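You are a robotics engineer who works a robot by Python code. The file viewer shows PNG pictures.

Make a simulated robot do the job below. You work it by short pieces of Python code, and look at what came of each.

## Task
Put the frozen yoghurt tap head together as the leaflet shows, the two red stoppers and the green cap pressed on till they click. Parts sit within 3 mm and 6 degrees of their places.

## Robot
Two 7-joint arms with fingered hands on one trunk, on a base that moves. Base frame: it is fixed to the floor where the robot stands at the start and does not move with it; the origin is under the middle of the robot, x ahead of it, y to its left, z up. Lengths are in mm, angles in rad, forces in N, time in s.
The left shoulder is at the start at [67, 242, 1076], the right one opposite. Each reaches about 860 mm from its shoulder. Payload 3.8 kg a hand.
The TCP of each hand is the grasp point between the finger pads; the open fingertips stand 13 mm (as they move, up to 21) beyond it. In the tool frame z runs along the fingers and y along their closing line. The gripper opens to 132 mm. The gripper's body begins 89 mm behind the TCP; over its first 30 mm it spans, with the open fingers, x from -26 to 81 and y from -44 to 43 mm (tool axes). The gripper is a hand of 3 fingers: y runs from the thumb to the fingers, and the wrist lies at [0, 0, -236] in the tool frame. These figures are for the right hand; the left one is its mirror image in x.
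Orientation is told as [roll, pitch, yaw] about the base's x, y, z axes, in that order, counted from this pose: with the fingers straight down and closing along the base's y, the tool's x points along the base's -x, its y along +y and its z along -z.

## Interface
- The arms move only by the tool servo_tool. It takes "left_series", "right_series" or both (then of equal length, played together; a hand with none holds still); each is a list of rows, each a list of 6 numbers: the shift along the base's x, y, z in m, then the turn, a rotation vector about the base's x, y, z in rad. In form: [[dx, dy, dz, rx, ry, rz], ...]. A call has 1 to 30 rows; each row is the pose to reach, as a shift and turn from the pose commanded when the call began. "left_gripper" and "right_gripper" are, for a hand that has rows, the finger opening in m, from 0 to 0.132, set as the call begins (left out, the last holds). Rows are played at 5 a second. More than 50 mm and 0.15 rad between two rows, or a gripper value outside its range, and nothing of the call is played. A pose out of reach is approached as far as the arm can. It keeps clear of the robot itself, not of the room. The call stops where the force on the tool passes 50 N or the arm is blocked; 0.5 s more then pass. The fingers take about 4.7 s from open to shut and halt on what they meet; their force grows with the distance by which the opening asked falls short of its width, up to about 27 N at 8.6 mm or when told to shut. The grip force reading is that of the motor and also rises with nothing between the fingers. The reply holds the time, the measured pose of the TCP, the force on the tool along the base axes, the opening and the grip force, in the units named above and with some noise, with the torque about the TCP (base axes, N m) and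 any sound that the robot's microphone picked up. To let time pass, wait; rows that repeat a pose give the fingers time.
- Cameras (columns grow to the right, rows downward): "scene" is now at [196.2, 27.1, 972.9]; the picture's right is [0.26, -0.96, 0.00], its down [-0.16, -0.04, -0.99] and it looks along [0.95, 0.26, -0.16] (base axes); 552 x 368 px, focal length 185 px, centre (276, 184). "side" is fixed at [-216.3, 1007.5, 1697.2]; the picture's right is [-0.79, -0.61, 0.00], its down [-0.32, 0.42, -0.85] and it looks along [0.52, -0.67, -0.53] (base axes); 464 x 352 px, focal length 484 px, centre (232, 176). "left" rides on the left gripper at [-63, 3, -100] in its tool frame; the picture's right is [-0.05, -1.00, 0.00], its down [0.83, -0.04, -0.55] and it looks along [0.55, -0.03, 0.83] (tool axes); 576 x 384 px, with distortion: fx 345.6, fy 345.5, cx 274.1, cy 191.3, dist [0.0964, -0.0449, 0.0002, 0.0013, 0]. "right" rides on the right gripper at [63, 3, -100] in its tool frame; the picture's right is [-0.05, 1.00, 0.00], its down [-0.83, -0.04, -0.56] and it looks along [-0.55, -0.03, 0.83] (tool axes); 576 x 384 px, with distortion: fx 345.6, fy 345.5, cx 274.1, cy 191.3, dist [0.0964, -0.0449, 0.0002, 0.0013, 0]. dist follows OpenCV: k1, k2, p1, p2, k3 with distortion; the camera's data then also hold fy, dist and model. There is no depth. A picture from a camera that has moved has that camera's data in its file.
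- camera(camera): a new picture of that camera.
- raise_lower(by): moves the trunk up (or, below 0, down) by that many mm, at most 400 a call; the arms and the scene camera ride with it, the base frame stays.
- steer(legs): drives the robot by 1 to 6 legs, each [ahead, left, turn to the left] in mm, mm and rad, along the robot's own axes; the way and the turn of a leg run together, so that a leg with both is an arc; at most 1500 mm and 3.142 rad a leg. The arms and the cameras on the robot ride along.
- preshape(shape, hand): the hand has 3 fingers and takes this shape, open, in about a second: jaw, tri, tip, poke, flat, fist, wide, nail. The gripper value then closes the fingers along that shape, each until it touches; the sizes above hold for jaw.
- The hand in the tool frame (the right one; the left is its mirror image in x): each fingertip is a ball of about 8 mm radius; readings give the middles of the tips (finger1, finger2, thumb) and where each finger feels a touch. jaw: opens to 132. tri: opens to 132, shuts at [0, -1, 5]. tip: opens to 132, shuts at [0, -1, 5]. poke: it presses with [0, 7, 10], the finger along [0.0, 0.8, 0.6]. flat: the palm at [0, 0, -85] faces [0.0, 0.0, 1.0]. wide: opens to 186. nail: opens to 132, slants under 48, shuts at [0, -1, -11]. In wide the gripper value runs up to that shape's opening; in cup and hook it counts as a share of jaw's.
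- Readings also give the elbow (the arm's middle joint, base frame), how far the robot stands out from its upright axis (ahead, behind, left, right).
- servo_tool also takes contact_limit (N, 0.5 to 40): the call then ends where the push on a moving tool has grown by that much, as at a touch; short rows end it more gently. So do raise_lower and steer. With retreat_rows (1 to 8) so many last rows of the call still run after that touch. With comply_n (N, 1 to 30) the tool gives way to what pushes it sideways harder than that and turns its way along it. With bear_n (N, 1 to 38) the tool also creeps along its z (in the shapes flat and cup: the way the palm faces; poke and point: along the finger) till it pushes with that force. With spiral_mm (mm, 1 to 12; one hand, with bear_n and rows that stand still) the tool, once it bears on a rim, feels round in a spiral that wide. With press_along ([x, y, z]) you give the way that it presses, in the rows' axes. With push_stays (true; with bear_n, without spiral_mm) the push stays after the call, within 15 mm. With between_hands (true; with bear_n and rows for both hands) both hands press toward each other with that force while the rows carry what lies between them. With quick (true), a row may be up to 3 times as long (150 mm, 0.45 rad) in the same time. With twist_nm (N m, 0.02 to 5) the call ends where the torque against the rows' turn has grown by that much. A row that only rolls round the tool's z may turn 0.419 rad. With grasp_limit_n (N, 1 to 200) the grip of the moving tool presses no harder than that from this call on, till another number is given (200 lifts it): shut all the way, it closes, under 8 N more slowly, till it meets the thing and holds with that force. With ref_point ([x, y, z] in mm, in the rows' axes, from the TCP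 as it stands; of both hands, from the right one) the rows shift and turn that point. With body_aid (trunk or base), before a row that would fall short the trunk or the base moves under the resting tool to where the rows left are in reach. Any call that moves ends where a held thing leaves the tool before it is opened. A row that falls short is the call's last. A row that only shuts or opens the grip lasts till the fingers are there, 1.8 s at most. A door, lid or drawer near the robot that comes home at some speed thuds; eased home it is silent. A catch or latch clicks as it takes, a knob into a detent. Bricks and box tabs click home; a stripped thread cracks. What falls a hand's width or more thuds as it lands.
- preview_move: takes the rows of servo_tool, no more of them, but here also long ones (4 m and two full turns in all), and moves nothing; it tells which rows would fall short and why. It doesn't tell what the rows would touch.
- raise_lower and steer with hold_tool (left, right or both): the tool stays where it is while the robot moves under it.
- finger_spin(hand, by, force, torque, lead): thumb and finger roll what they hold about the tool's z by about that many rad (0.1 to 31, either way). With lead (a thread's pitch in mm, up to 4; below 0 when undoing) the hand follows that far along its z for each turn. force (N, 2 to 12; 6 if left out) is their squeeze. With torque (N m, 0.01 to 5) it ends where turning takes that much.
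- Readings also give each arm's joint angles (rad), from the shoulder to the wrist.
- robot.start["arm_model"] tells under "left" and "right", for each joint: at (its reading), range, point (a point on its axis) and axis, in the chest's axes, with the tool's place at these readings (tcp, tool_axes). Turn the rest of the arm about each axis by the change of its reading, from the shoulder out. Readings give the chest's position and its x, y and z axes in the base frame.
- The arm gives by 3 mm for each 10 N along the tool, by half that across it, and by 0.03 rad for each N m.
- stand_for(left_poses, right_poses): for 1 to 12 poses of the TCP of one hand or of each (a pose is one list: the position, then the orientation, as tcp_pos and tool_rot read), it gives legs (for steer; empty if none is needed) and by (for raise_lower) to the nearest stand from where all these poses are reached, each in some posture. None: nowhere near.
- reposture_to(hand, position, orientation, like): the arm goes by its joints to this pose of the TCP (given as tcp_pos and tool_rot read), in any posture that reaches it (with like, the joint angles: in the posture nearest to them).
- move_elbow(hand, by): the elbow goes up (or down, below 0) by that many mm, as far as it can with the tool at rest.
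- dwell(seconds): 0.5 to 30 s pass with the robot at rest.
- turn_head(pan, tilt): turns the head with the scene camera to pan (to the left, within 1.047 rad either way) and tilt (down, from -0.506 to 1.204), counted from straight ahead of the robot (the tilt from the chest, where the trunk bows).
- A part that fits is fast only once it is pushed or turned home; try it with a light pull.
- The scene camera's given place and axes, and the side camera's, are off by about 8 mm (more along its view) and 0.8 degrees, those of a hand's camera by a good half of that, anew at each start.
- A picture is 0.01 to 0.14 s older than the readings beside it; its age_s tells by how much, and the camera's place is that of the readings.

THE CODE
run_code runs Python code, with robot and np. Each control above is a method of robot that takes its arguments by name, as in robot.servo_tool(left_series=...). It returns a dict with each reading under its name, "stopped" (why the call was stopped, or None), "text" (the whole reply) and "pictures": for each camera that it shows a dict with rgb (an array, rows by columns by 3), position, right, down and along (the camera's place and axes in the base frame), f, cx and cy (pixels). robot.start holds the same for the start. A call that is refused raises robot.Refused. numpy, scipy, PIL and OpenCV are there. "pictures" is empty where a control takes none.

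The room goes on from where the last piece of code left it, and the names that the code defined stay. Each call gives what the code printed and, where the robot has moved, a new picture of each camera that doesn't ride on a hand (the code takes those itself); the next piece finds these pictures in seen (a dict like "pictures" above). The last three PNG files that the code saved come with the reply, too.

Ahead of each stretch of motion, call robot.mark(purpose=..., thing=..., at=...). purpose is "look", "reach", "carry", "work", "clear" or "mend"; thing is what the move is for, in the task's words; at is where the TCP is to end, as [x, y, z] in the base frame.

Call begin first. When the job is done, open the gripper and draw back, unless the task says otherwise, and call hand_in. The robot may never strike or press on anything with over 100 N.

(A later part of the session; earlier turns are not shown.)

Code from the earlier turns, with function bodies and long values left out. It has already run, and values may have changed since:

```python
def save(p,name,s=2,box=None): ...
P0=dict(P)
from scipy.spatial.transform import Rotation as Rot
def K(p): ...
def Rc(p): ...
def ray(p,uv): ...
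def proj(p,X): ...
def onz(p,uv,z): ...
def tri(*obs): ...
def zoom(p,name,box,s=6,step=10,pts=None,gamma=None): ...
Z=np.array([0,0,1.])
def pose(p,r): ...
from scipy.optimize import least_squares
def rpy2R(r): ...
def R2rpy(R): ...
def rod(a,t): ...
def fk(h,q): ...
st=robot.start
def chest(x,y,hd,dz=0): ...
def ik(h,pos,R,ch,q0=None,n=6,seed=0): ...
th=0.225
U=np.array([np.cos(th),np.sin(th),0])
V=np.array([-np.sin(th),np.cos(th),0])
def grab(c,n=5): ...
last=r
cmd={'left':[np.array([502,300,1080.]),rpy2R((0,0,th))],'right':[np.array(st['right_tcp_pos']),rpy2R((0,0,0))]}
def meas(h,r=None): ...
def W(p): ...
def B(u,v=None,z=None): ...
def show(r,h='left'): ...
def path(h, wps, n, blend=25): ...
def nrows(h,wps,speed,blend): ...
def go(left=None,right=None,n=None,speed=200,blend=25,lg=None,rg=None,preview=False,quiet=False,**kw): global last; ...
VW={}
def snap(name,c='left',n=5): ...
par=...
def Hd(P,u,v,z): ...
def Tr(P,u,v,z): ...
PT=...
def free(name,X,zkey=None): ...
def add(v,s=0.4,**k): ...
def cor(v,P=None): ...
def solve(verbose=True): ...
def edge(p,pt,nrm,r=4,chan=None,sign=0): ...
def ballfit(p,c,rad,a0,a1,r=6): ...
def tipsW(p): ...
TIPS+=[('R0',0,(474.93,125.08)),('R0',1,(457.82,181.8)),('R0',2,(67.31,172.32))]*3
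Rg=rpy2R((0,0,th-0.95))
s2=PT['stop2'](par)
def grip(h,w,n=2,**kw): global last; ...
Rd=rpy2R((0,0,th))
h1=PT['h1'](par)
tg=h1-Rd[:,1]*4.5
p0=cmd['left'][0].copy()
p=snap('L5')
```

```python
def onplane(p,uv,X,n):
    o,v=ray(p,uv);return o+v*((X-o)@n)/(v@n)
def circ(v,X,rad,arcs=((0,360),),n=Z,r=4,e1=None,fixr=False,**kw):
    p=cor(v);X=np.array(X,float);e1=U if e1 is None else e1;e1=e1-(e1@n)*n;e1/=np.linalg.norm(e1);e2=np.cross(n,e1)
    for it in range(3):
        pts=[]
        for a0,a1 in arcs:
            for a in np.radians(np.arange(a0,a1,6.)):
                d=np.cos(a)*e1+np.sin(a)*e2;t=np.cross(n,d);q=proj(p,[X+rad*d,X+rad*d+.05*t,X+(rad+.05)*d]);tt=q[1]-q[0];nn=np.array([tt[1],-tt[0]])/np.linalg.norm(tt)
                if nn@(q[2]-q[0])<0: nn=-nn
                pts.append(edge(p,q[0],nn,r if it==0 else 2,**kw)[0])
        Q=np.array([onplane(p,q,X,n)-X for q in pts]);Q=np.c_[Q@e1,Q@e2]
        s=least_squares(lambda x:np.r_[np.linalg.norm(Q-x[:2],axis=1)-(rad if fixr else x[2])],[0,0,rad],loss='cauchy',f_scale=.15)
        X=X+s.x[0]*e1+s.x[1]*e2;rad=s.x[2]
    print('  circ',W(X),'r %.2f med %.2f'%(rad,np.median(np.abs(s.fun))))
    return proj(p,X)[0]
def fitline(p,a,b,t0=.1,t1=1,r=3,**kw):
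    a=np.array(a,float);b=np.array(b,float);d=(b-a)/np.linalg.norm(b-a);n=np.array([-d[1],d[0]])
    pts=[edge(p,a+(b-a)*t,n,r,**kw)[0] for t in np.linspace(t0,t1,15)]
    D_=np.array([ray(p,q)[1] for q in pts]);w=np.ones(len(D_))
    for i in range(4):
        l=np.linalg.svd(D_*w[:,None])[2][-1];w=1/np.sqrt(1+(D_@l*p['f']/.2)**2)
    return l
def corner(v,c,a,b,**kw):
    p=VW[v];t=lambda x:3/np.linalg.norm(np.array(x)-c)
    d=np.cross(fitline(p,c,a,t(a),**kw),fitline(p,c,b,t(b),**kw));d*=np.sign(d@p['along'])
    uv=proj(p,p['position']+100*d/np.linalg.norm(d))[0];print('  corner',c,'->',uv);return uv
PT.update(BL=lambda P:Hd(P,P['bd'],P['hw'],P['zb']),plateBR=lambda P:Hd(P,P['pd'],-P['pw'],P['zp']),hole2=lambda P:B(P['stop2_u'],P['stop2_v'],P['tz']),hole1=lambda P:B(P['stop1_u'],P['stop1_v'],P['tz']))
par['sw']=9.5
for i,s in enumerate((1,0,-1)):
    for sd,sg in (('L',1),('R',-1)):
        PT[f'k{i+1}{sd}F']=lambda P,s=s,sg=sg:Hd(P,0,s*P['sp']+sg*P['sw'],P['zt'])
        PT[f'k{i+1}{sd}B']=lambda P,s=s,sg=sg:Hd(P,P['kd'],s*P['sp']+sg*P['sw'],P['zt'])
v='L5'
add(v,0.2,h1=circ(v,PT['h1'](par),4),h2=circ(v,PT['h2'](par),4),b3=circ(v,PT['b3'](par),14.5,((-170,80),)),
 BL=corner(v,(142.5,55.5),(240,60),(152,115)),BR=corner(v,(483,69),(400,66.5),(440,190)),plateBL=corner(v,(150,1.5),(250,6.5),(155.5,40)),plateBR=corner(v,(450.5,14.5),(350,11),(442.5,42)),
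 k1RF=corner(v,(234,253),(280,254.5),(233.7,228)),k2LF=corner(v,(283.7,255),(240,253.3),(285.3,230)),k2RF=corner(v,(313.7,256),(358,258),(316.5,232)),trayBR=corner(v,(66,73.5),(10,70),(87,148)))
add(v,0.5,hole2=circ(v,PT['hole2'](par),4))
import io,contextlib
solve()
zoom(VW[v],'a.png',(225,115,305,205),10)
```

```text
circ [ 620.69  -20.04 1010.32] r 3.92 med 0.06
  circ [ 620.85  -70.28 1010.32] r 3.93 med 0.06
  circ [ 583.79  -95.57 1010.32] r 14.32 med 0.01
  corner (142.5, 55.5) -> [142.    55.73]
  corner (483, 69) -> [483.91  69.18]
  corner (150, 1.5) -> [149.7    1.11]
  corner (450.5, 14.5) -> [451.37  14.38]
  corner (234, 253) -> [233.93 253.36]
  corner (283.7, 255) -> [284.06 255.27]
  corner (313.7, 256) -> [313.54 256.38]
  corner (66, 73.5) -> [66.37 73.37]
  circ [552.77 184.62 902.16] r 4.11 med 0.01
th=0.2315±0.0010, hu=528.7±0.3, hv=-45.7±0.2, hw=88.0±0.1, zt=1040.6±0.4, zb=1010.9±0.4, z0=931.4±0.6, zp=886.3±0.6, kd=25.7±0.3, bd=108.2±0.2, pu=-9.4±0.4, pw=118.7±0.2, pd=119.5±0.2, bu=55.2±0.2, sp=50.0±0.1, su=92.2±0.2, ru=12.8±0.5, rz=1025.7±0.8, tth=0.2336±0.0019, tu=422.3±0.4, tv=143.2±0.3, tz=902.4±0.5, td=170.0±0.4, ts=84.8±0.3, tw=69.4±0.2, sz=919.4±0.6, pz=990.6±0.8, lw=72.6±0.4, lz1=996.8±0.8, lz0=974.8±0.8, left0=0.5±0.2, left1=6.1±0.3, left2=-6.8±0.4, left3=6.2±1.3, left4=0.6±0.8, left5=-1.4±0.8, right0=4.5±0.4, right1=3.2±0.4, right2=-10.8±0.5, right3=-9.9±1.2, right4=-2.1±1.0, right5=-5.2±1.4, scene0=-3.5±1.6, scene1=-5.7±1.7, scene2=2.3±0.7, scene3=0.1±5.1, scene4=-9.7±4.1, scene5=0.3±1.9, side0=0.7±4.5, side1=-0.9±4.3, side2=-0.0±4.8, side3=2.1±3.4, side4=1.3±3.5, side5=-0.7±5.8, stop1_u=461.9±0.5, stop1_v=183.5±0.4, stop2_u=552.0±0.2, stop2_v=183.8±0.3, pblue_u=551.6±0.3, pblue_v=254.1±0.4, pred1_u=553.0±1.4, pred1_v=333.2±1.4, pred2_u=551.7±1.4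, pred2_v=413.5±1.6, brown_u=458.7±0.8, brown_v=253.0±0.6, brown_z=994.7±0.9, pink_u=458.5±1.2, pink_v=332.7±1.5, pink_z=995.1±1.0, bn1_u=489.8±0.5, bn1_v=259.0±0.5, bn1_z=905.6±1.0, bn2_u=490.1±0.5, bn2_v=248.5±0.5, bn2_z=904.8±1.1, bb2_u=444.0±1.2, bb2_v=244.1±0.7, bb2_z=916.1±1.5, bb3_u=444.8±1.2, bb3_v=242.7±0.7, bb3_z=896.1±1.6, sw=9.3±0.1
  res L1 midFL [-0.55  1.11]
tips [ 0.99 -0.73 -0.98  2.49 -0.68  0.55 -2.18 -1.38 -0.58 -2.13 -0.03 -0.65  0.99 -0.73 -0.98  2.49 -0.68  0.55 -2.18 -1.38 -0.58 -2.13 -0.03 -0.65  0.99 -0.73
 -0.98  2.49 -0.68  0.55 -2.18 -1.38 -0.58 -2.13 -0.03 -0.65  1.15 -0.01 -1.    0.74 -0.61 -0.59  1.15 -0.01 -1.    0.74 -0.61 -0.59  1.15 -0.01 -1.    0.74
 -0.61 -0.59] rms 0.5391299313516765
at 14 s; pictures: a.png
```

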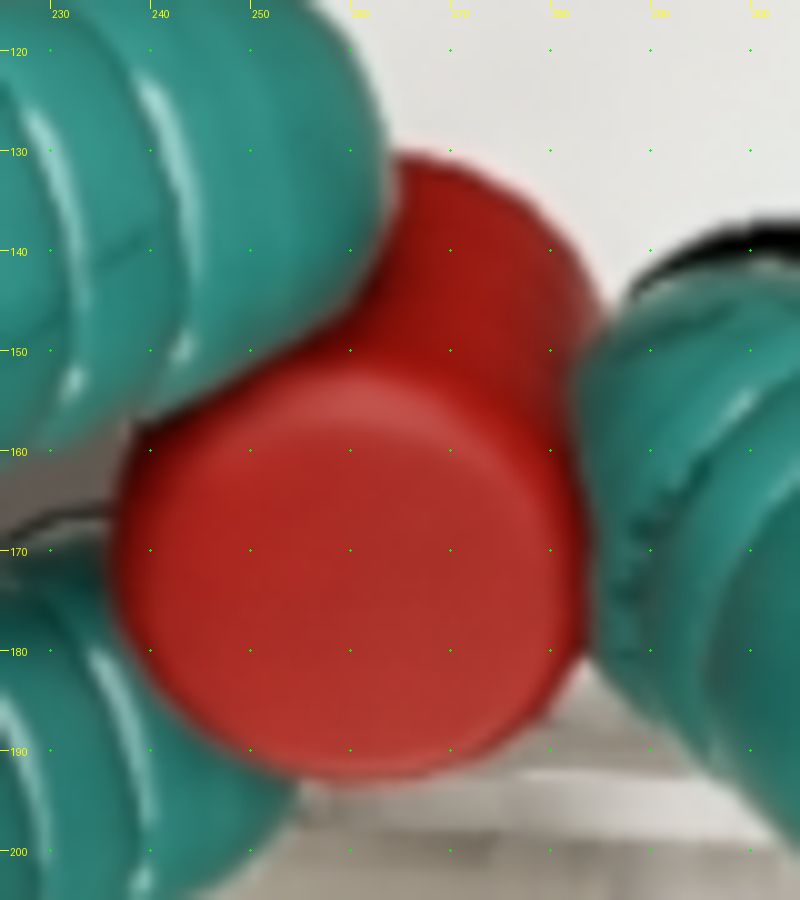

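```python
def qsolve():
    with contextlib.redirect_stdout(io.StringIO()) as f: solve(False)
    print('\n'.join(l for l in f.getvalue().split('\n') if 'res' in l), f.getvalue()[-25:])
def intool(v,X): p=VW[v];return (np.array(X)-p['tcp'][0])@p['tcp'][1]
red=(1,-.5,-.5)
def stopper_in_hand(v,zt):
    p=VW[v];T,R=p['tcp'];out=[]
    for z,arcs in ((zt+1,((-100,70),)),(zt+15,((115,178),))):
        X=T+R@np.array([0,4.2,z])
        uv=circ(v,X,9,arcs,e1=R[:,0],chan=red,sign=-1,fixr=(z>zt+5),r=5)
        out.append(intool(v,onz(cor(v),uv,X[2])))
    print(v,out);return out
zt=intool('L3',PT['stop2'](par));print(zt)
for v in ['L3','L4','L5']: o=stopper_in_hand(v,zt[2])
print(W(PT['h1'](par)))
```

```text
[ 0.71  4.24 -2.78]
  circ [551.72 184.   918.38] r 8.81 med 0.03
  circ [552.59 183.17 904.38] r 9.00 med 0.01
L3 [array([ 1.03,  4.11, -1.78]), array([-0.18,  4.36, 12.22])]
  circ [552.68 184.59 918.58] r 8.84 med 0.05
  circ [553.2  183.37 904.58] r 9.00 med 0.00
L4 [array([ 0.89,  5.15, -1.78]), array([-0.43,  4.9 , 12.21])]
  circ [ 617.68  -21.08 1091.99] r 8.82 med 0.01
  circ [ 619.27  -21.39 1077.99] r 9.00 med 0.01
L5 [array([ 1.84,  4.98, -1.78]), array([ 0.24,  4.67, 12.22])]
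[ 620.73  -20.1  1010.9 ]
at 14 s; pictures: none, as the robot has not moved
```

```python
def err(h): return meas(h)[0]-cmd[h][0]
tg=PT['h1'](par)-Rd@np.array([0.6,4.2,0])
robot.mark(purpose='carry',thing='red stopper',at=(tg+Z*14).tolist())
r=go(left=[(tg+Z*32,Rd)],speed=90)
e=err('left');print(W(e));e[2]=0
p=snap('L6');zoom(p,'a.png',(130,40,430,280),3,step=20,pts=proj(cor(p),[PT[k](par) for k in ['h1','h2','b3']]))
r=go(left=[(tg-e+Z*28,Rd),(tg-e+Z*14,Rd)],speed=20,blend=2,contact_limit=5)
p=snap('L7');zoom(p,'b.png',(130,40,430,280),3,step=20,pts=proj(cor(p),[PT[k](par) for k in ['h1','h2','b3']]))
```

```text
t 15.6 stopped: None
  left uvz [ 620.43  -25.16 1041.9 ] rot [0.003, -0.001, 0.221] F(uvz) [ 0.8  -0.08 -0.6 ] M [-0.    0.04 -0.01] w 8.7 gf 15.8
   tips [[-11.5, 11.6, 4.0], [12.1, 13.5, 5.2], [0.1, -11.7, 2.0]] q [2.386, 0.798, -1.628, 1.033, -1.127, 1.679, -0.621]
  >> left_touch : [[-5.5, 9.2, 4.7], [8.3, 10.6, 5.7], [1.7, -4.1, 4.0]]
  >> left joints allow a turn about the tool's z of : [2.443, -3.84]
[-0.91 -0.86 -1.  ]
t 17.1 stopped: stopped in row 5 (left hand): the force on the tool changed by as much as was asked; the commanded pose now lies on the row's line, as far along as the tool got
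  left uvz [ 621.67  -22.87 1036.6 ] rot [0.001, -0.001, 0.219] F(uvz) [-0.06  0.63  0.6 ] M [-0.02  0.    0.  ] w 9.0 gf 14.7
   tips [[-12.1, 11.2, 3.9], [12.1, 13.5, 5.2], [0.1, -11.5, 3.8]] q [2.375, 0.798, -1.628, 1.04, -1.134, 1.669, -0.62]
  >> left_touch : [[-7.1, 9.0, 3.8], [8.4, 10.6, 5.2], [1.0, -4.9, 4.2]]
  >> left joints allow a turn about the tool's z of : [2.443, -3.84]
  >> stopped in row 5 (left hand) : the force on the tool changed by as much as was asked; the commanded pose now lies on the row's line, as far along as the tool got
at 17 s; pictures: scene, side, a.png, b.png
```

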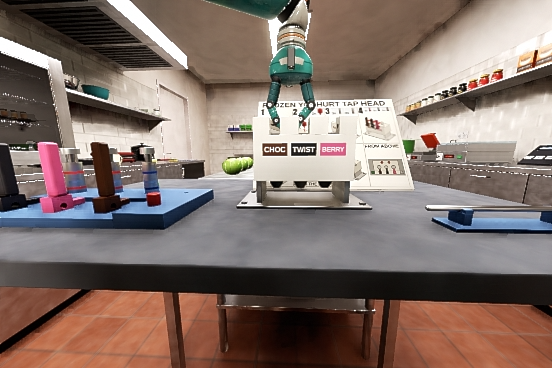

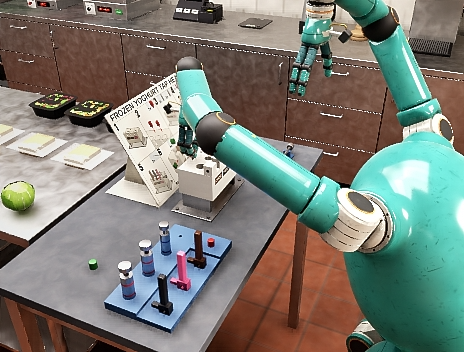

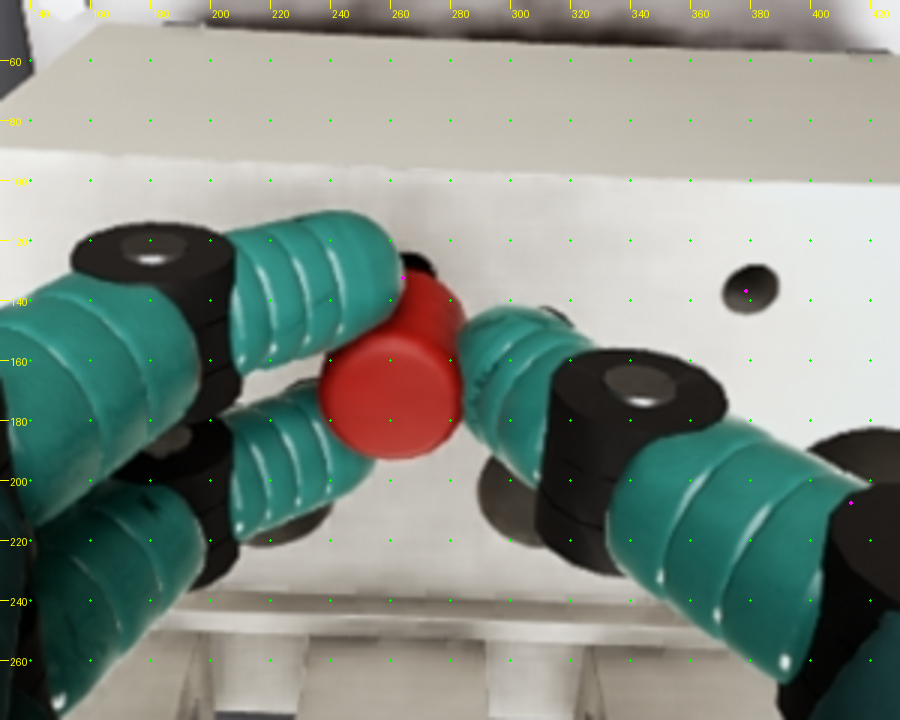

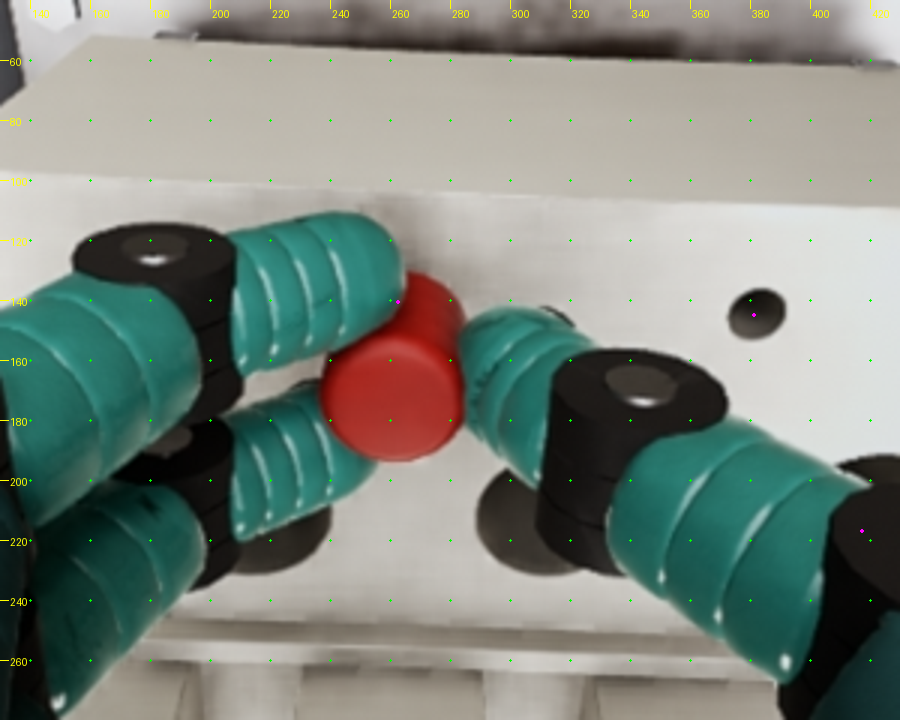

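```python
def rows(h,R_,quiet=False,**kw):
    global last
    R_=np.array(R_,float)
    if R_.shape[1]==3: R_=np.c_[R_,np.zeros((len(R_),3))]
    R_[:,:3]/=1000
    r=robot.servo_tool(**{h+'_series':R_.tolist()},**kw);last=r
    cmd[h]=[cmd[h][0]+R_[-1,:3]*1000,Rot.from_rotvec(R_[-1,3:]).as_matrix()@cmd[h][1]]
    if r['stopped'] or 'bear_n' in kw or 'comply_n' in kw: cmd[h][0]=meas(h,r)[0]
    if not quiet: show(r,h)
    return r
cmd['left'][1]=Rd
d=B(-0.5,-1.6,0)
robot.mark(purpose='work',thing='red stopper',at=(tg+Z*14).tolist())
r=rows('left',[d*t for t in (.25,.5,.75,1,1,1)],bear_n=3)
```

```text
t 18.6 stopped: None
  left uvz [ 621.35  -25.16 1035.8 ] rot [0.003, -0.001, 0.221] F(uvz) [-0.66  0.25  3.5 ] M [ 0.01 -0.03  0.  ] w 9.0 gf 14.9
   tips [[-12.1, 11.2, 3.9], [12.1, 13.5, 5.2], [0.1, -11.5, 3.8]] q [2.375, 0.792, -1.627, 1.035, -1.134, 1.67, -0.62]
  >> left_mean force : [-0.21, 0.8, 2.95]
  >> left_touch : [[-7.5, 8.7, 3.2], [7.8, 10.0, 5.1], [0.8, -5.2, 3.6]]
  >> right_mean force : [-0.02, -0.24, -0.03]
  >> left joints allow a turn about the tool's z of : [2.443, -3.84]
at 19 s; pictures: scene, side
```

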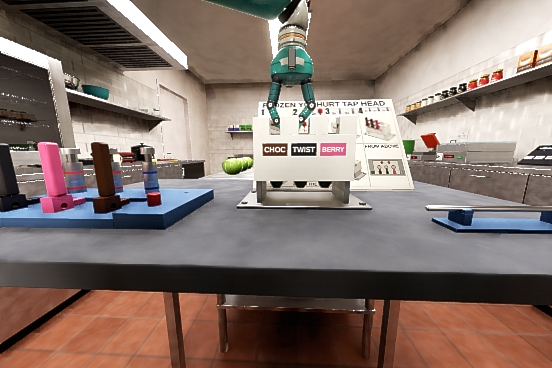

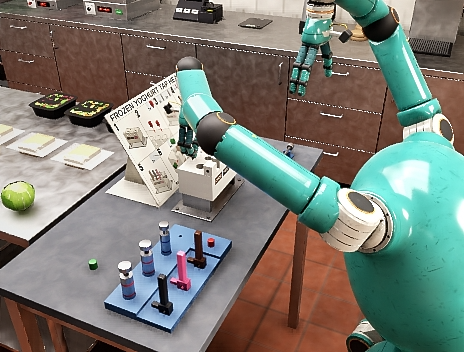

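```python
p=snap('L8')
for v in ['L6','L7','L8']:
    stopper_in_hand(v,zt[2]);circ(v,PT['h2'](par),4)
print(W(PT['h2'](par)))
zoom(snap('R1','right'),'a.png',(280,200,410,300),8,gamma=1.5,pts=proj(cor('R1'),[PT[k](par) for k in ['h1','h2']]))
```

```text
circ [ 619.62  -19.66 1043.7 ] r 8.78 med 0.05
  circ [ 621.47  -19.74 1029.7 ] r 9.00 med 0.06
L6 [array([ 0.83,  5.5 , -1.78]), array([-1.01,  5.39, 12.22])]
  circ [ 621.21  -70.71 1010.9 ] r 3.95 med 0.05
  circ [ 620.87  -20.4  1038.39] r 8.67 med 0.04
  circ [ 622.47  -20.41 1024.39] r 9.00 med 0.02
L7 [array([ 0.81,  2.47, -1.79]), array([-0.78,  2.45, 12.21])]
  circ [ 621.08  -70.53 1010.9 ] r 3.93 med 0.01
  circ [ 620.16  -21.11 1037.6 ] r 8.78 med 0.04
  circ [ 622.04  -21.03 1023.6 ] r 9.00 med 0.05
L8 [array([ 1.2 ,  4.05, -1.79]), array([-0.66,  4.1 , 12.22])]
  circ [ 620.87  -70.72 1010.9 ] r 3.96 med 0.05
[ 621.06  -70.08 1010.9 ]
at 19 s; pictures: a.png
```

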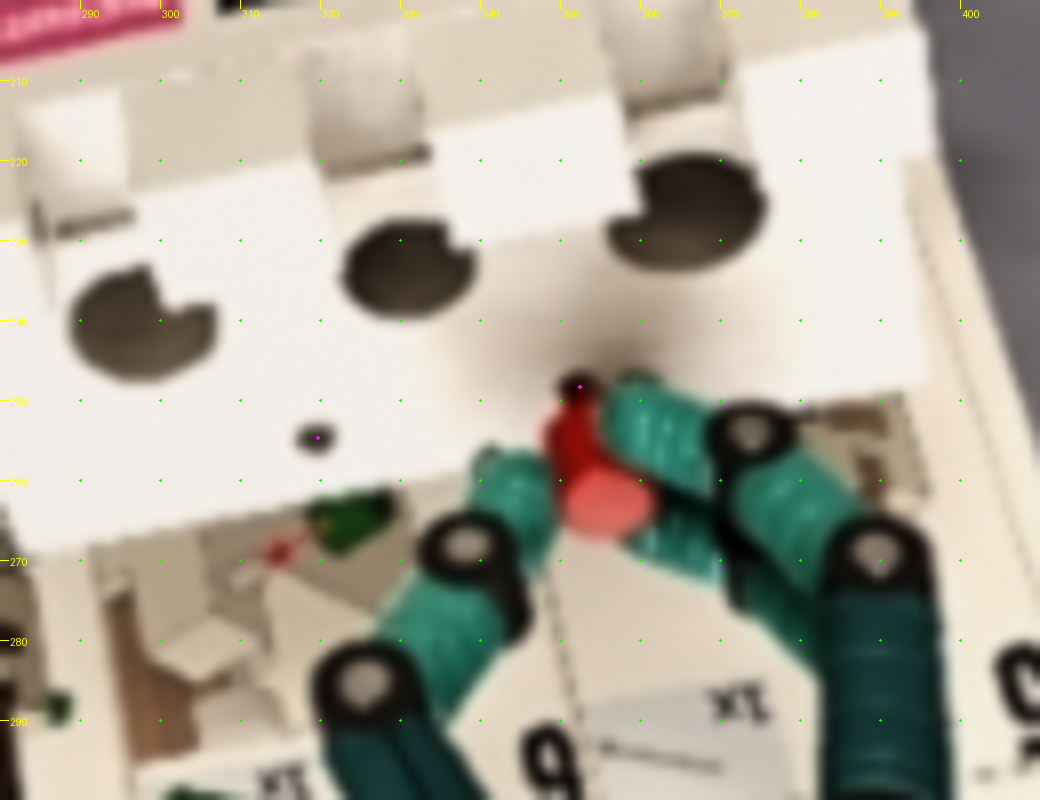

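```python
C2T={}
for h,vs in (('left',[(P0['left'],meas('left',st)),(VW['L4'],VW['L4']['tcp'])]),('right',[(P0['right'],meas('right',st)),(VW['R0'],VW['R0']['tcp']),(VW['R1'],VW['R1']['tcp'])])):
    ts=[Rc(p).T@(T[0]-p['position']) for p,T in vs];Rs=[Rc(p).T@T[1] for p,T in vs];print(ts)
    C2T[h]=(np.mean(ts,0),Rot.from_matrix(Rs).mean().as_matrix())
def tcp_of(p,h): return [p['position']+Rc(p)@C2T[h][0],Rot.from_matrix(Rc(p)@C2T[h][1]).as_matrix()]
def now(h): return tcp_of(robot.camera(camera=h)['pictures'][h],h)
for k,p in VW.items():
    if p['cam'] in C2T:
        t=tcp_of(p,p['cam']);print(k,W(t[0]-p['tcp'][0]));p['tcp']=t
def snap(name,c='left',n=4):
    p=grab(c,n);p['cam']=c
    if c in C2T: p['tcp']=tcp_of(p,c);p['tips']=np.array(last[c+'_fingertips'])
    VW[name]=p;return p
d=B(-1.4,0.3,0)
r=rows('left',[d*t for t in (.25,.5,.75,1,1,1)],bear_n=4)
```

```text
[array([  0.09,  -2.17, 118.62]), array([  1.25,  -3.1 , 118.17])]
[array([ -0.02,  -3.48, 117.6 ]), array([  0.06,  -3.45, 117.65]), array([ -0.02,  -3.42, 117.65])]
L1 [-1.06 -0.17 -1.38]
R0 [-0.03 -0.05  0.01]
L2 [ 0.03 -0.19  0.08]
L3 [0.13 0.69 0.07]
L4 [0.14 0.76 0.07]
L5 [-0.48  0.08  1.01]
L6 [0.23 0.64 0.6 ]
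L7 [-0.37 -2.19 -0.9 ]
L8 [ 0.12 -0.63  0.34]
R1 [-0.03  0.03  0.  ]
t 20.4 stopped: None
  left uvz [ 621.02  -24.37 1032.7 ] rot [0.003, -0.001, 0.219] F(uvz) [-0.64 -0.57 -0.6 ] M [0.02 0.02 0.01] w 9.0 gf 15.1
   tips [[-12.1, 11.2, 3.9], [12.1, 13.5, 5.2], [0.1, -11.5, 3.8]] q [2.374, 0.799, -1.627, 1.052, -1.136, 1.663, -0.611]
  >> left_mean force : [0.65, 0.69, 3.05]
  >> left_touch : [[-6.5, 8.9, 4.7], [8.5, 9.5, 5.3], [0.5, -4.7, 3.8]]
  >> right_mean force : [-0.1, 0.25, 0.21]
  >> left joints allow a turn about the tool's z of : [2.443, -3.84]
at 20 s; pictures: scene, side
```

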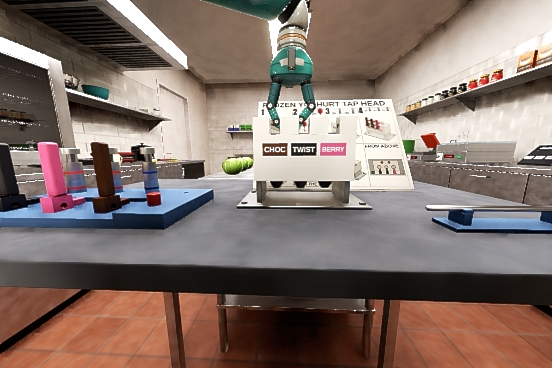

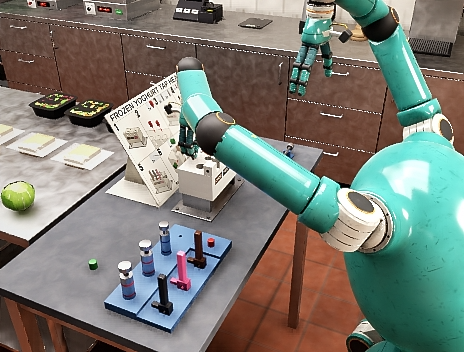

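```python
print(W(now('left')[0]))
r=rows('left',[Z*-z for z in (2,4,6,7.5,9,10,11,12)],contact_limit=16,grasp_limit_n=25)
print(W(now('left')[0]))
p=snap('L9');zoom(p,'a.png',(130,40,430,280),3,step=20,pts=proj(cor(p),[PT[k](par) for k in ['h1','h2','b3']]+[PT['h1'](par)+Z*17]))
```

```text
[ 619.84  -25.79 1033.8 ]
t 22.1 stopped: None
  left uvz [ 620.36  -24.11 1023.8 ] rot [0.001, -0.001, 0.221] F(uvz) [0.4  0.42 3.3 ] M [ 0.04  0.03 -0.02] w 8.3 gf 24.6
   tips [[-12.1, 11.2, 3.9], [12.3, 12.8, 3.9], [0.3, -10.2, 3.0]] q [2.358, 0.805, -1.628, 1.072, -1.143, 1.644, -0.604]
  >> left_touch : [[-6.5, 9.0, 4.7], [8.4, 9.5, 4.0], [0.9, -3.5, 4.3]]
  >> left joints allow a turn about the tool's z of : [2.443, -3.84]
  >> heard : snap
[ 621.16  -25.68 1023.75]
at 22 s; pictures: scene, side, a.png
```

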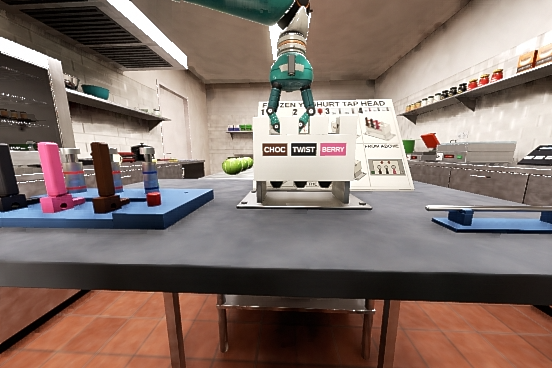

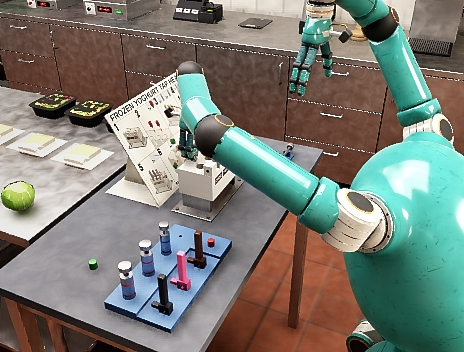

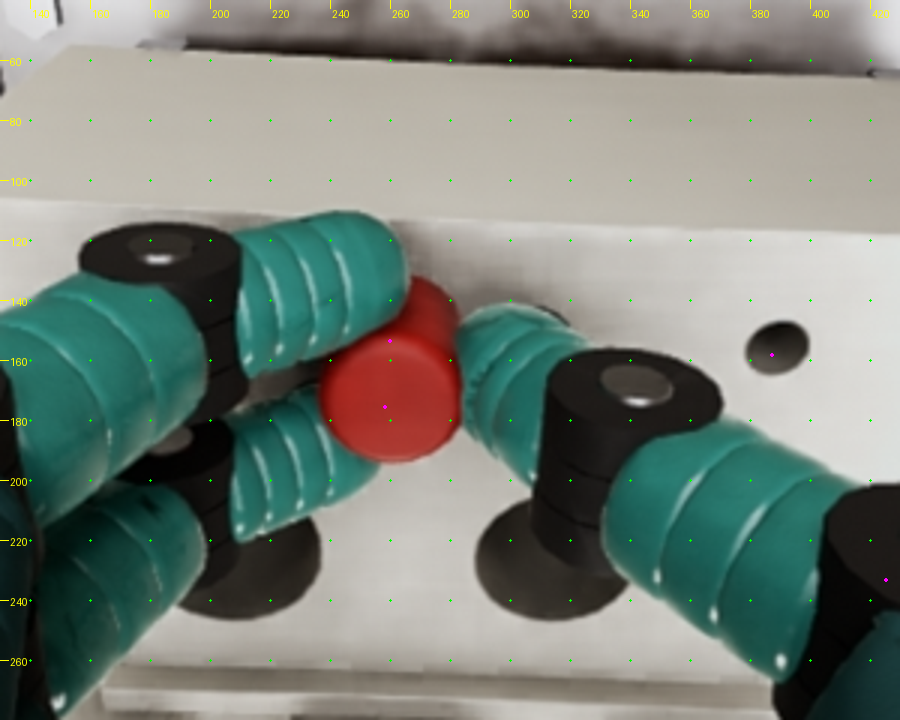

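```python
robot.mark(purpose='work',thing='red stopper',at=(cmd['left'][0]+Z*4).tolist())
r=rows('left',[Z*z for z in (1.5,3,4,4,4)],contact_limit=8)
print(W(now('left')[0]),W(cmd['left'][0]))
```

```text
t 23.4 stopped: None
  left uvz [ 620.36  -24.11 1024.1 ] rot [0.003, 0.001, 0.221] F(uvz) [-0.39  2.76 -2.6 ] M [0.08 0.01 0.03] w 8.0 gf 25.2
   tips [[-12.1, 11.2, 3.9], [12.3, 12.8, 3.9], [0.3, -10.2, 3.0]] q [2.36, 0.803, -1.627, 1.066, -1.141, 1.648, -0.604]
  >> left_mean force : [-0.57, 2.14, -1.63]
  >> left_touch : [[-6.4, 9.4, 4.8], [8.3, 10.2, 4.1], [0.4, -4.0, 3.6]]
  >> right_mean force : [0.19, -0.06, 0.31]
  >> left joints allow a turn about the tool's z of : [2.443, -3.84]
[ 620.65  -25.04 1024.25] [ 621.02  -24.37 1024.7 ]
at 23 s; pictures: scene, side
```

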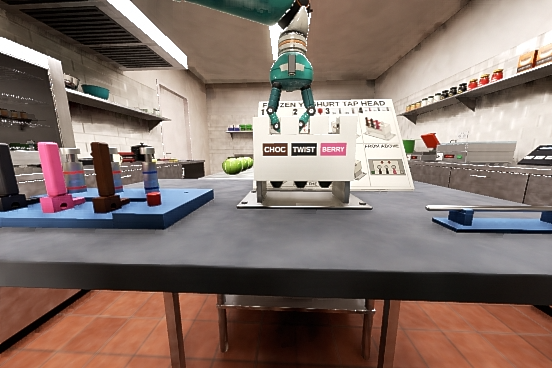

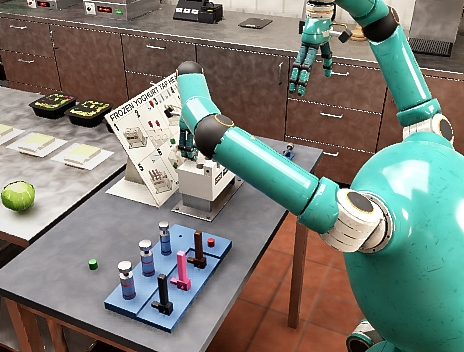

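```python
robot.mark(purpose='clear',thing='red stopper',at=(cmd['left'][0]+Z*60).tolist())
r=grip('left',30,1)
p=snap('L10');zoom(p,'a.png',(130,40,430,280),3,step=20,pts=proj(cor(p),[PT[k](par) for k in ['h1','h2','b1','b2']]+[PT['h1'](par)+Z*17]))
print(W(p['tcp'][0]),W(cmd['left'][0]))
s1=PT['stop1'](par);tg=s1+Z*(-2.3)-Rg@np.array([0.3,3.8,0]);p0=cmd['left'][0].copy()
robot.mark(purpose='reach',thing='red stopper',at=tg.tolist())
r=go(left=[(p0+Z*62,Rd),(B(520,110,1085),rpy2R((0,0,th-0.7))),(tg+Z*105,Rg),(tg,Rg)],speed=200,blend=30)
p=snap('L11');zoom(p,'b.png',(130,60,430,280),3,step=20,pts=proj(cor(p),[s1]));print(intool('L11',s1),W(tg),W(p['tcp'][0]))
```

```text
t 24.6 stopped: None
  left uvz [ 620.82  -25.24 1025.7 ] rot [0.001, -0.001, 0.219] F(uvz) [ 0.45  0.62 -0.1 ] M [ 0.01  0.04 -0.01] w 31.1 gf 0.0
   tips [[-12.0, 24.0, 4.9], [12.4, 23.5, 4.7], [0.2, -23.8, 4.6]] q [2.36, 0.801, -1.627, 1.065, -1.141, 1.648, -0.606]
  >> left_mean force : [-0.23, 1.04, -0.65]
  >> right_mean force : [-0.02, -0.08, -0.21]
  >> left joints allow a turn about the tool's z of : [2.443, -3.84]
[ 621.13  -26.51 1025.39] [ 621.02  -24.37 1024.7 ]
t 29.1 stopped: None
  left uvz [457.99 179.03 919.3 ] rot [-0.001, -0.004, -0.722] F(uvz) [-1.33 -0.41 -0.9 ] M [-0.04 -0.    0.01] w 30.9 gf 0.0
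   tips [[-11.7, 23.4, 4.7], [12.0, 22.9, 5.6], [0.2, -23.8, 4.6]] q [2.14, 1.644, -1.578, 2.218, -1.319, 1.422, -1.292]
  >> left joints allow a turn about the tool's z of : [1.571, -4.189]
[ 0.92  6.36 -2.16] [458.97 181.02 917.08] [457.28 179.   917.22]
at 29 s; pictures: scene, side, a.png, b.png
```

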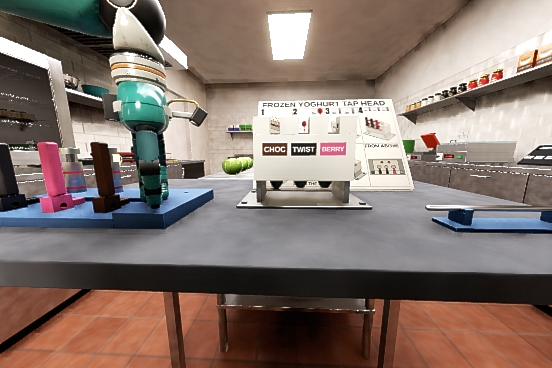

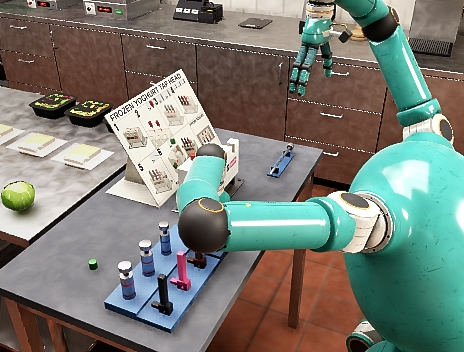

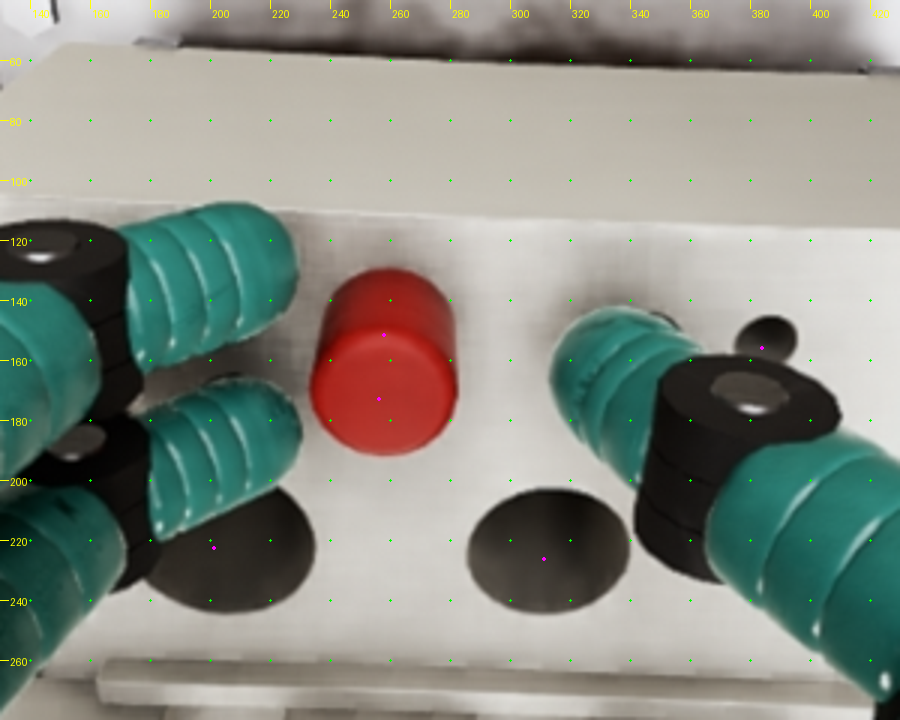

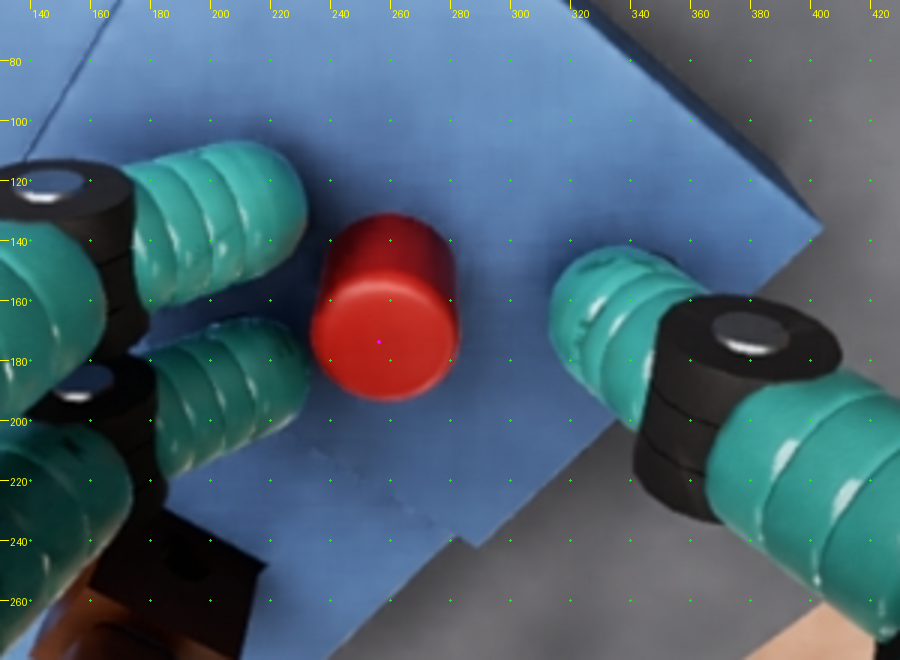

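```python
with contextlib.redirect_stdout(io.StringIO()):
    for v in ['L6','L8','L9']: add(v,0.3,h2=circ(v,PT['h2'](par),4,r=5))
v='L10';add(v,0.2,b2=circ(v,PT['b2'](par),12.3,r=5),b1=circ(v,PT['b1'](par),14.3,((140,310),),r=5))
add('L11',stop1=(258.2,172.7),trayFR=(404.5,136),stepF=(288.7,242))
qsolve();print({k:round(par[k],3) for k in par if k[:4]=='left' or k in('th','hu','hv','zb','zt','bu','su','sp','tz')})
cmd['left'][0]=cmd['left'][0]+B(-0.7,-1.5,0.5)
r=rows('left',[Rg[:,1]*1.3]*2,left_gripper=0,grasp_limit_n=20,quiet=True)
r=grip('left',0,1)
assert 5<r['left_grip_width']<12
tg=PT['h2'](par)-Rd@np.array([0.,4.3,0]);p0=cmd['left'][0].copy()
robot.mark(purpose='carry',thing='red stopper',at=(tg+Z*14).tolist())
r=go(left=[(p0+Z*115,Rg),(B(530,100,1088),rpy2R((0,0,th-0.6))),(tg+Z*78,Rd),(tg+Z*32,Rd)],speed=200,blend=25)
p=snap('L12');zoom(p,'a.png',(130,40,430,280),3,step=20,pts=proj(cor(p),[PT[k](par) for k in ['h1','h2','b3']]))
stopper_in_hand('L12',-2.3);print(W(PT['h2'](par)),W(p['tcp'][0]),W(cmd['left'][0]))
```

```text
circ [ 584.89  -45.84 1010.9 ] r 12.23 med 0.01
  circ [ 584.46    3.6  1010.9 ] r 14.12 med 0.01
  res L1 midFL [-0.6   0.92]
  res L1 topFL [0.95 0.03]
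  res L3 seamR [ 0.7 -0.9]
  res L5 h1 [ 0.84 -0.07]
  res L5 b3 [ 0.3  -0.88]
  res L5 BL [ 0.69 -0.16]
  res L5 k2LF [ 0.84 -0.15]
  res L6 h2 [-0.91 -0.08]
  res L8 h2 [-0.76 -0.85]
  res L9 h2 [-0.92  1.46]
  res L10 b1 [-1.17  0.13] ] rms 1.0427697568287588

{'th': 0.232, 'hu': 528.715, 'hv': -45.919, 'zt': 1039.752, 'zb': 1009.876, 'bu': 55.697, 'sp': 49.868, 'su': 92.137, 'tz': 901.283, 'left0': 0.012, 'left1': 6.011, 'left2': -6.014, 'left3': 8.109, 'left4': 2.853, 'left5': -1.407}
t 30.7 stopped: None
  left uvz [458.   180.88 919.3 ] rot [-0.001, -0.004, -0.722] F(uvz) [ 0.27 -0.16 -0.5 ] M [-0.01  0.03  0.03] w 8.6 gf 20.3
   tips [[-12.2, 10.8, 4.1], [11.8, 13.3, 4.8], [0.3, -10.6, 3.0]] q [2.142, 1.648, -1.578, 2.215, -1.318, 1.424, -1.297]
  >> left_mean force : [0.23, 0.59, -0.17]
  >> left_touch : [[-7.5, 7.9, 5.1], [7.7, 10.6, 5.2], [1.2, -5.0, 2.9]]
  >> right_mean force : [0.21, 0.03, -0.21]
  >> left joints allow a turn about the tool's z of : [1.571, -4.189]
t 34.8 stopped: None
  left uvz [ 621.9  -73.4 1043.2] rot [0.002, 0.002, 0.222] F(uvz) [-0.12 -0.08 -0.3 ] M [0.   0.   0.01] w 8.6 gf 20.4
   tips [[-12.2, 8.7, 4.6], [11.8, 13.3, 4.8], [0.3, -10.6, 3.0]] q [2.381, 0.623, -1.6, 0.827, -1.143, 1.716, -0.642]
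  >> left_touch : [[-7.5, 7.2, 3.5], [8.2, 9.5, 4.9], [0.6, -5.1, 2.8]]
  >> left joints allow a turn about the tool's z of : [2.269, -3.84]
  circ [ 620.38  -70.48 1045.08] r 8.57 med 0.05
  circ [ 621.68  -70.44 1031.08] r 9.00 med 0.04
L12 [array([ 0.53,  4.18, -1.3 ]), array([-0.8 ,  4.22, 12.7 ])]
[ 621.01  -70.24 1009.88] [ 620.9   -74.67 1043.77] [ 621.01  -74.54 1041.88]
at 35 s; pictures: scene, side, a.png
```

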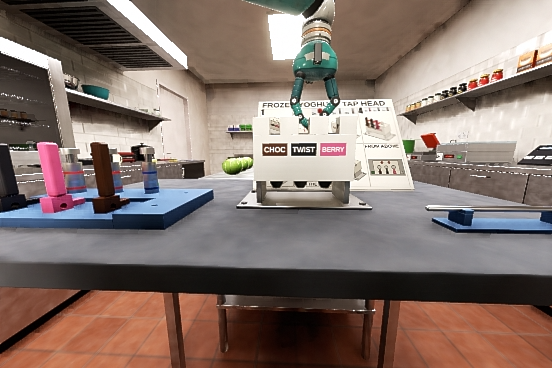

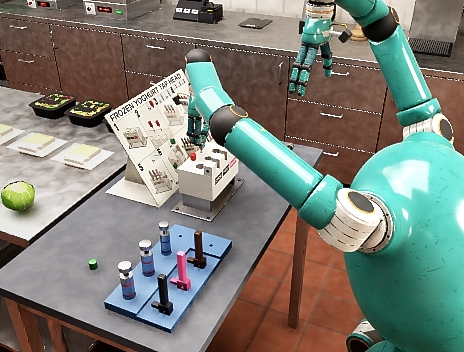

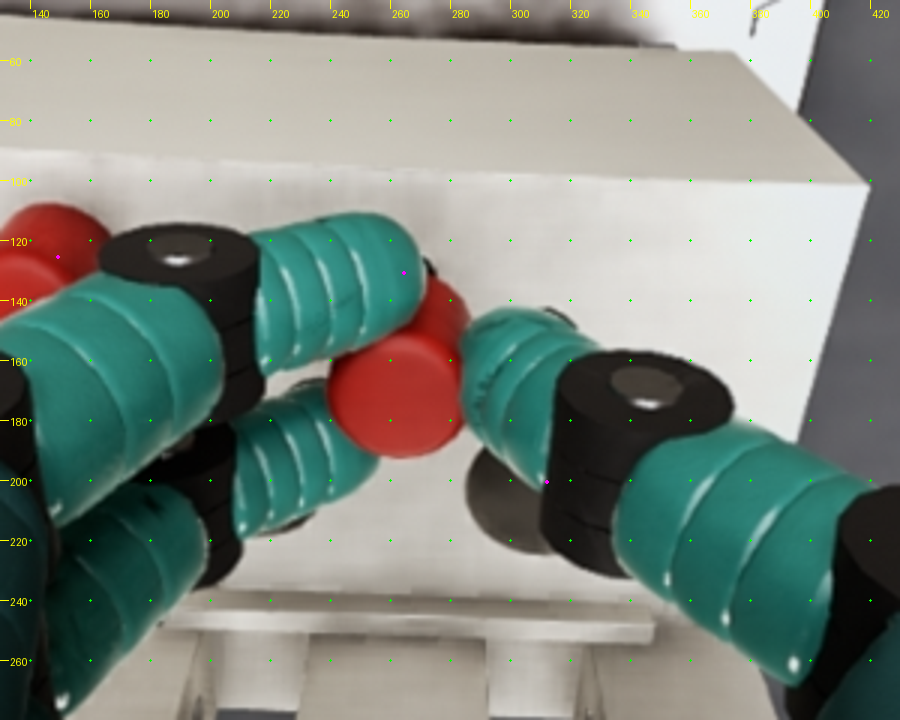

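```python
robot.mark(purpose='work',thing='red stopper',at=(tg+Z*14).tolist())
r=rows('left',[Z*-z+U*0.2 for z in (2,5,8,11,13)],contact_limit=4)
print(W(now('left')[0]))
if not r['stopped']:
    r=rows('left',[Z*-z for z in (2,4,6,7.5,9,10)],contact_limit=16,grasp_limit_n=25)
    print(W(now('left')[0]))
```

```text
t 36.1 stopped: None
  left uvz [ 620.49  -73.28 1031.3 ] rot [0.002, 0.002, 0.22] F(uvz) [ 0.49  0.81 -0.7 ] M [-0.02 -0.02  0.  ] w 8.6 gf 19.9
   tips [[-12.2, 8.7, 4.6], [11.8, 13.3, 4.8], [0.3, -10.6, 3.0]] q [2.361, 0.635, -1.602, 0.866, -1.15, 1.688, -0.625]
  >> left_touch : [[-7.1, 7.1, 3.8], [7.8, 9.1, 5.1], [0.9, -5.3, 2.8]]
  >> left joints allow a turn about the tool's z of : [2.443, -3.84]
[ 621.87  -74.85 1028.91]
t 37.6 stopped: None
  left uvz [ 621.94  -73.2  1026.  ] rot [0.002, -0.001, 0.221] F(uvz) [ 1.37  0.61 11.8 ] M [ 0.06 -0.   -0.04] w 8.7 gf 25.1
   tips [[-12.2, 8.7, 4.6], [11.8, 13.3, 4.8], [0.3, -10.6, 3.0]] q [2.354, 0.639, -1.602, 0.878, -1.155, 1.676, -0.62]
  >> left_touch : [[-6.8, 5.9, 5.0], [7.6, 9.4, 4.8], [0.2, -5.4, 2.8]]
  >> left joints allow a turn about the tool's z of : [2.443, -3.84]
  >> heard : snap
[ 620.75  -74.57 1027.03]
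at 38 s; pictures: scene, side
```

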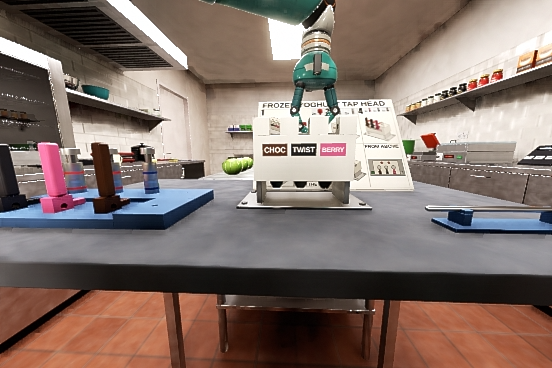

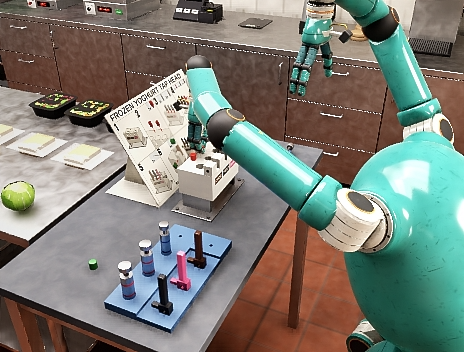

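```python
r=rows('left',[Z*z for z in (4,7,9,10,10,10)])
print(W(now('left')[0]),W(cmd['left'][0]))
fz=r['left_mean force'][2]
if fz<-1:
    robot.mark(purpose='clear',thing='red stopper',at=(cmd['left'][0]+Z*60).tolist())
    r=grip('left',30,1)
    p=snap('L13');zoom(p,'a.png',(100,40,460,280),3,step=20,pts=proj(cor(p),[PT[k](par) for k in ['h1','h2','b3','b2']]+[PT['h2'](par)+Z*17]))
    s1=PT['pred1'](par);tg=s1+Z*(-1)-Rd@np.array([0.,2.8,0]);p0=cmd['left'][0].copy()
    robot.mark(purpose='reach',thing='thick piston',at=tg.tolist())
    r=go(left=[(p0+Z*50,Rd),(tg+Z*80-V*40,Rd),(tg+Z*45,Rd)],speed=200,blend=30,lg=46)
    p=snap('L14');zoom(p,'b.png',(0,0,576,384),2.3,step=20,pts=proj(cor(p),[PT[k](par) for k in ['pred1','pred2','pblue','pink','brown']]));print(W(tg),W(p['tcp'][0]))
```

```text
t 39.7 stopped: None
  left uvz [ 621.36  -74.41 1029.9 ] rot [0.002, 0.002, 0.22] F(uvz) [-0.33  0.79  0.4 ] M [ 0.01 -0.    0.  ] w 8.3 gf 25.3
   tips [[-12.6, 7.7, 4.6], [11.8, 13.3, 4.8], [0.3, -10.6, 3.0]] q [2.36, 0.634, -1.599, 0.86, -1.152, 1.689, -0.628]
  >> left_mean force : [-0.62, 0.1, -2.87]
  >> left_touch : [[-6.9, 6.4, 5.3], [8.0, 8.8, 4.9], [1.1, -5.3, 2.8]]
  >> right_mean force : [0.03, 0.08, -0.16]
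  >> left joints allow a turn about the tool's z of : [2.443, -3.84]
  >> heard : pop
[ 622.12  -74.31 1029.42] [ 621.21  -74.54 1028.88]
t 41.3 stopped: None
  left uvz [ 621.32  -74.6  1029.6 ] rot [0.002, 0.002, 0.22] F(uvz) [0.04 0.19 0.2 ] M [-0.02  0.    0.  ] w 30.9 gf 0.1
   tips [[-12.0, 22.6, 5.0], [12.2, 23.3, 4.8], [0.0, -22.7, 3.6]] q [2.36, 0.634, -1.599, 0.86, -1.152, 1.689, -0.628]
  >> left_mean force : [-0.2, 0.27, -0.07]
  >> right_mean force : [0.1, -0.16, 0.09]
  >> left joints allow a turn about the tool's z of : [2.269, -3.84]
t 45.2 stopped: None
  left uvz [ 552.55  330.86 1035.4 ] rot [0.002, 0.002, 0.22] F(uvz) [-1.1   0.56  0.3 ] M [-0.01 -0.02 -0.01] w 47.3 gf 0.0
   tips [[-11.6, 30.7, 4.7], [12.5, 30.6, 4.3], [0.1, -31.5, 4.3]] q [2.334, 1.761, -1.613, 1.623, -1.253, 1.775, -0.988]
  >> left joints allow a turn about the tool's z of : [1.92, -4.014]
[552.95 330.48 988.8 ] [ 553.87  331.18 1035.66]
at 45 s; pictures: scene, side, a.png, b.png
```

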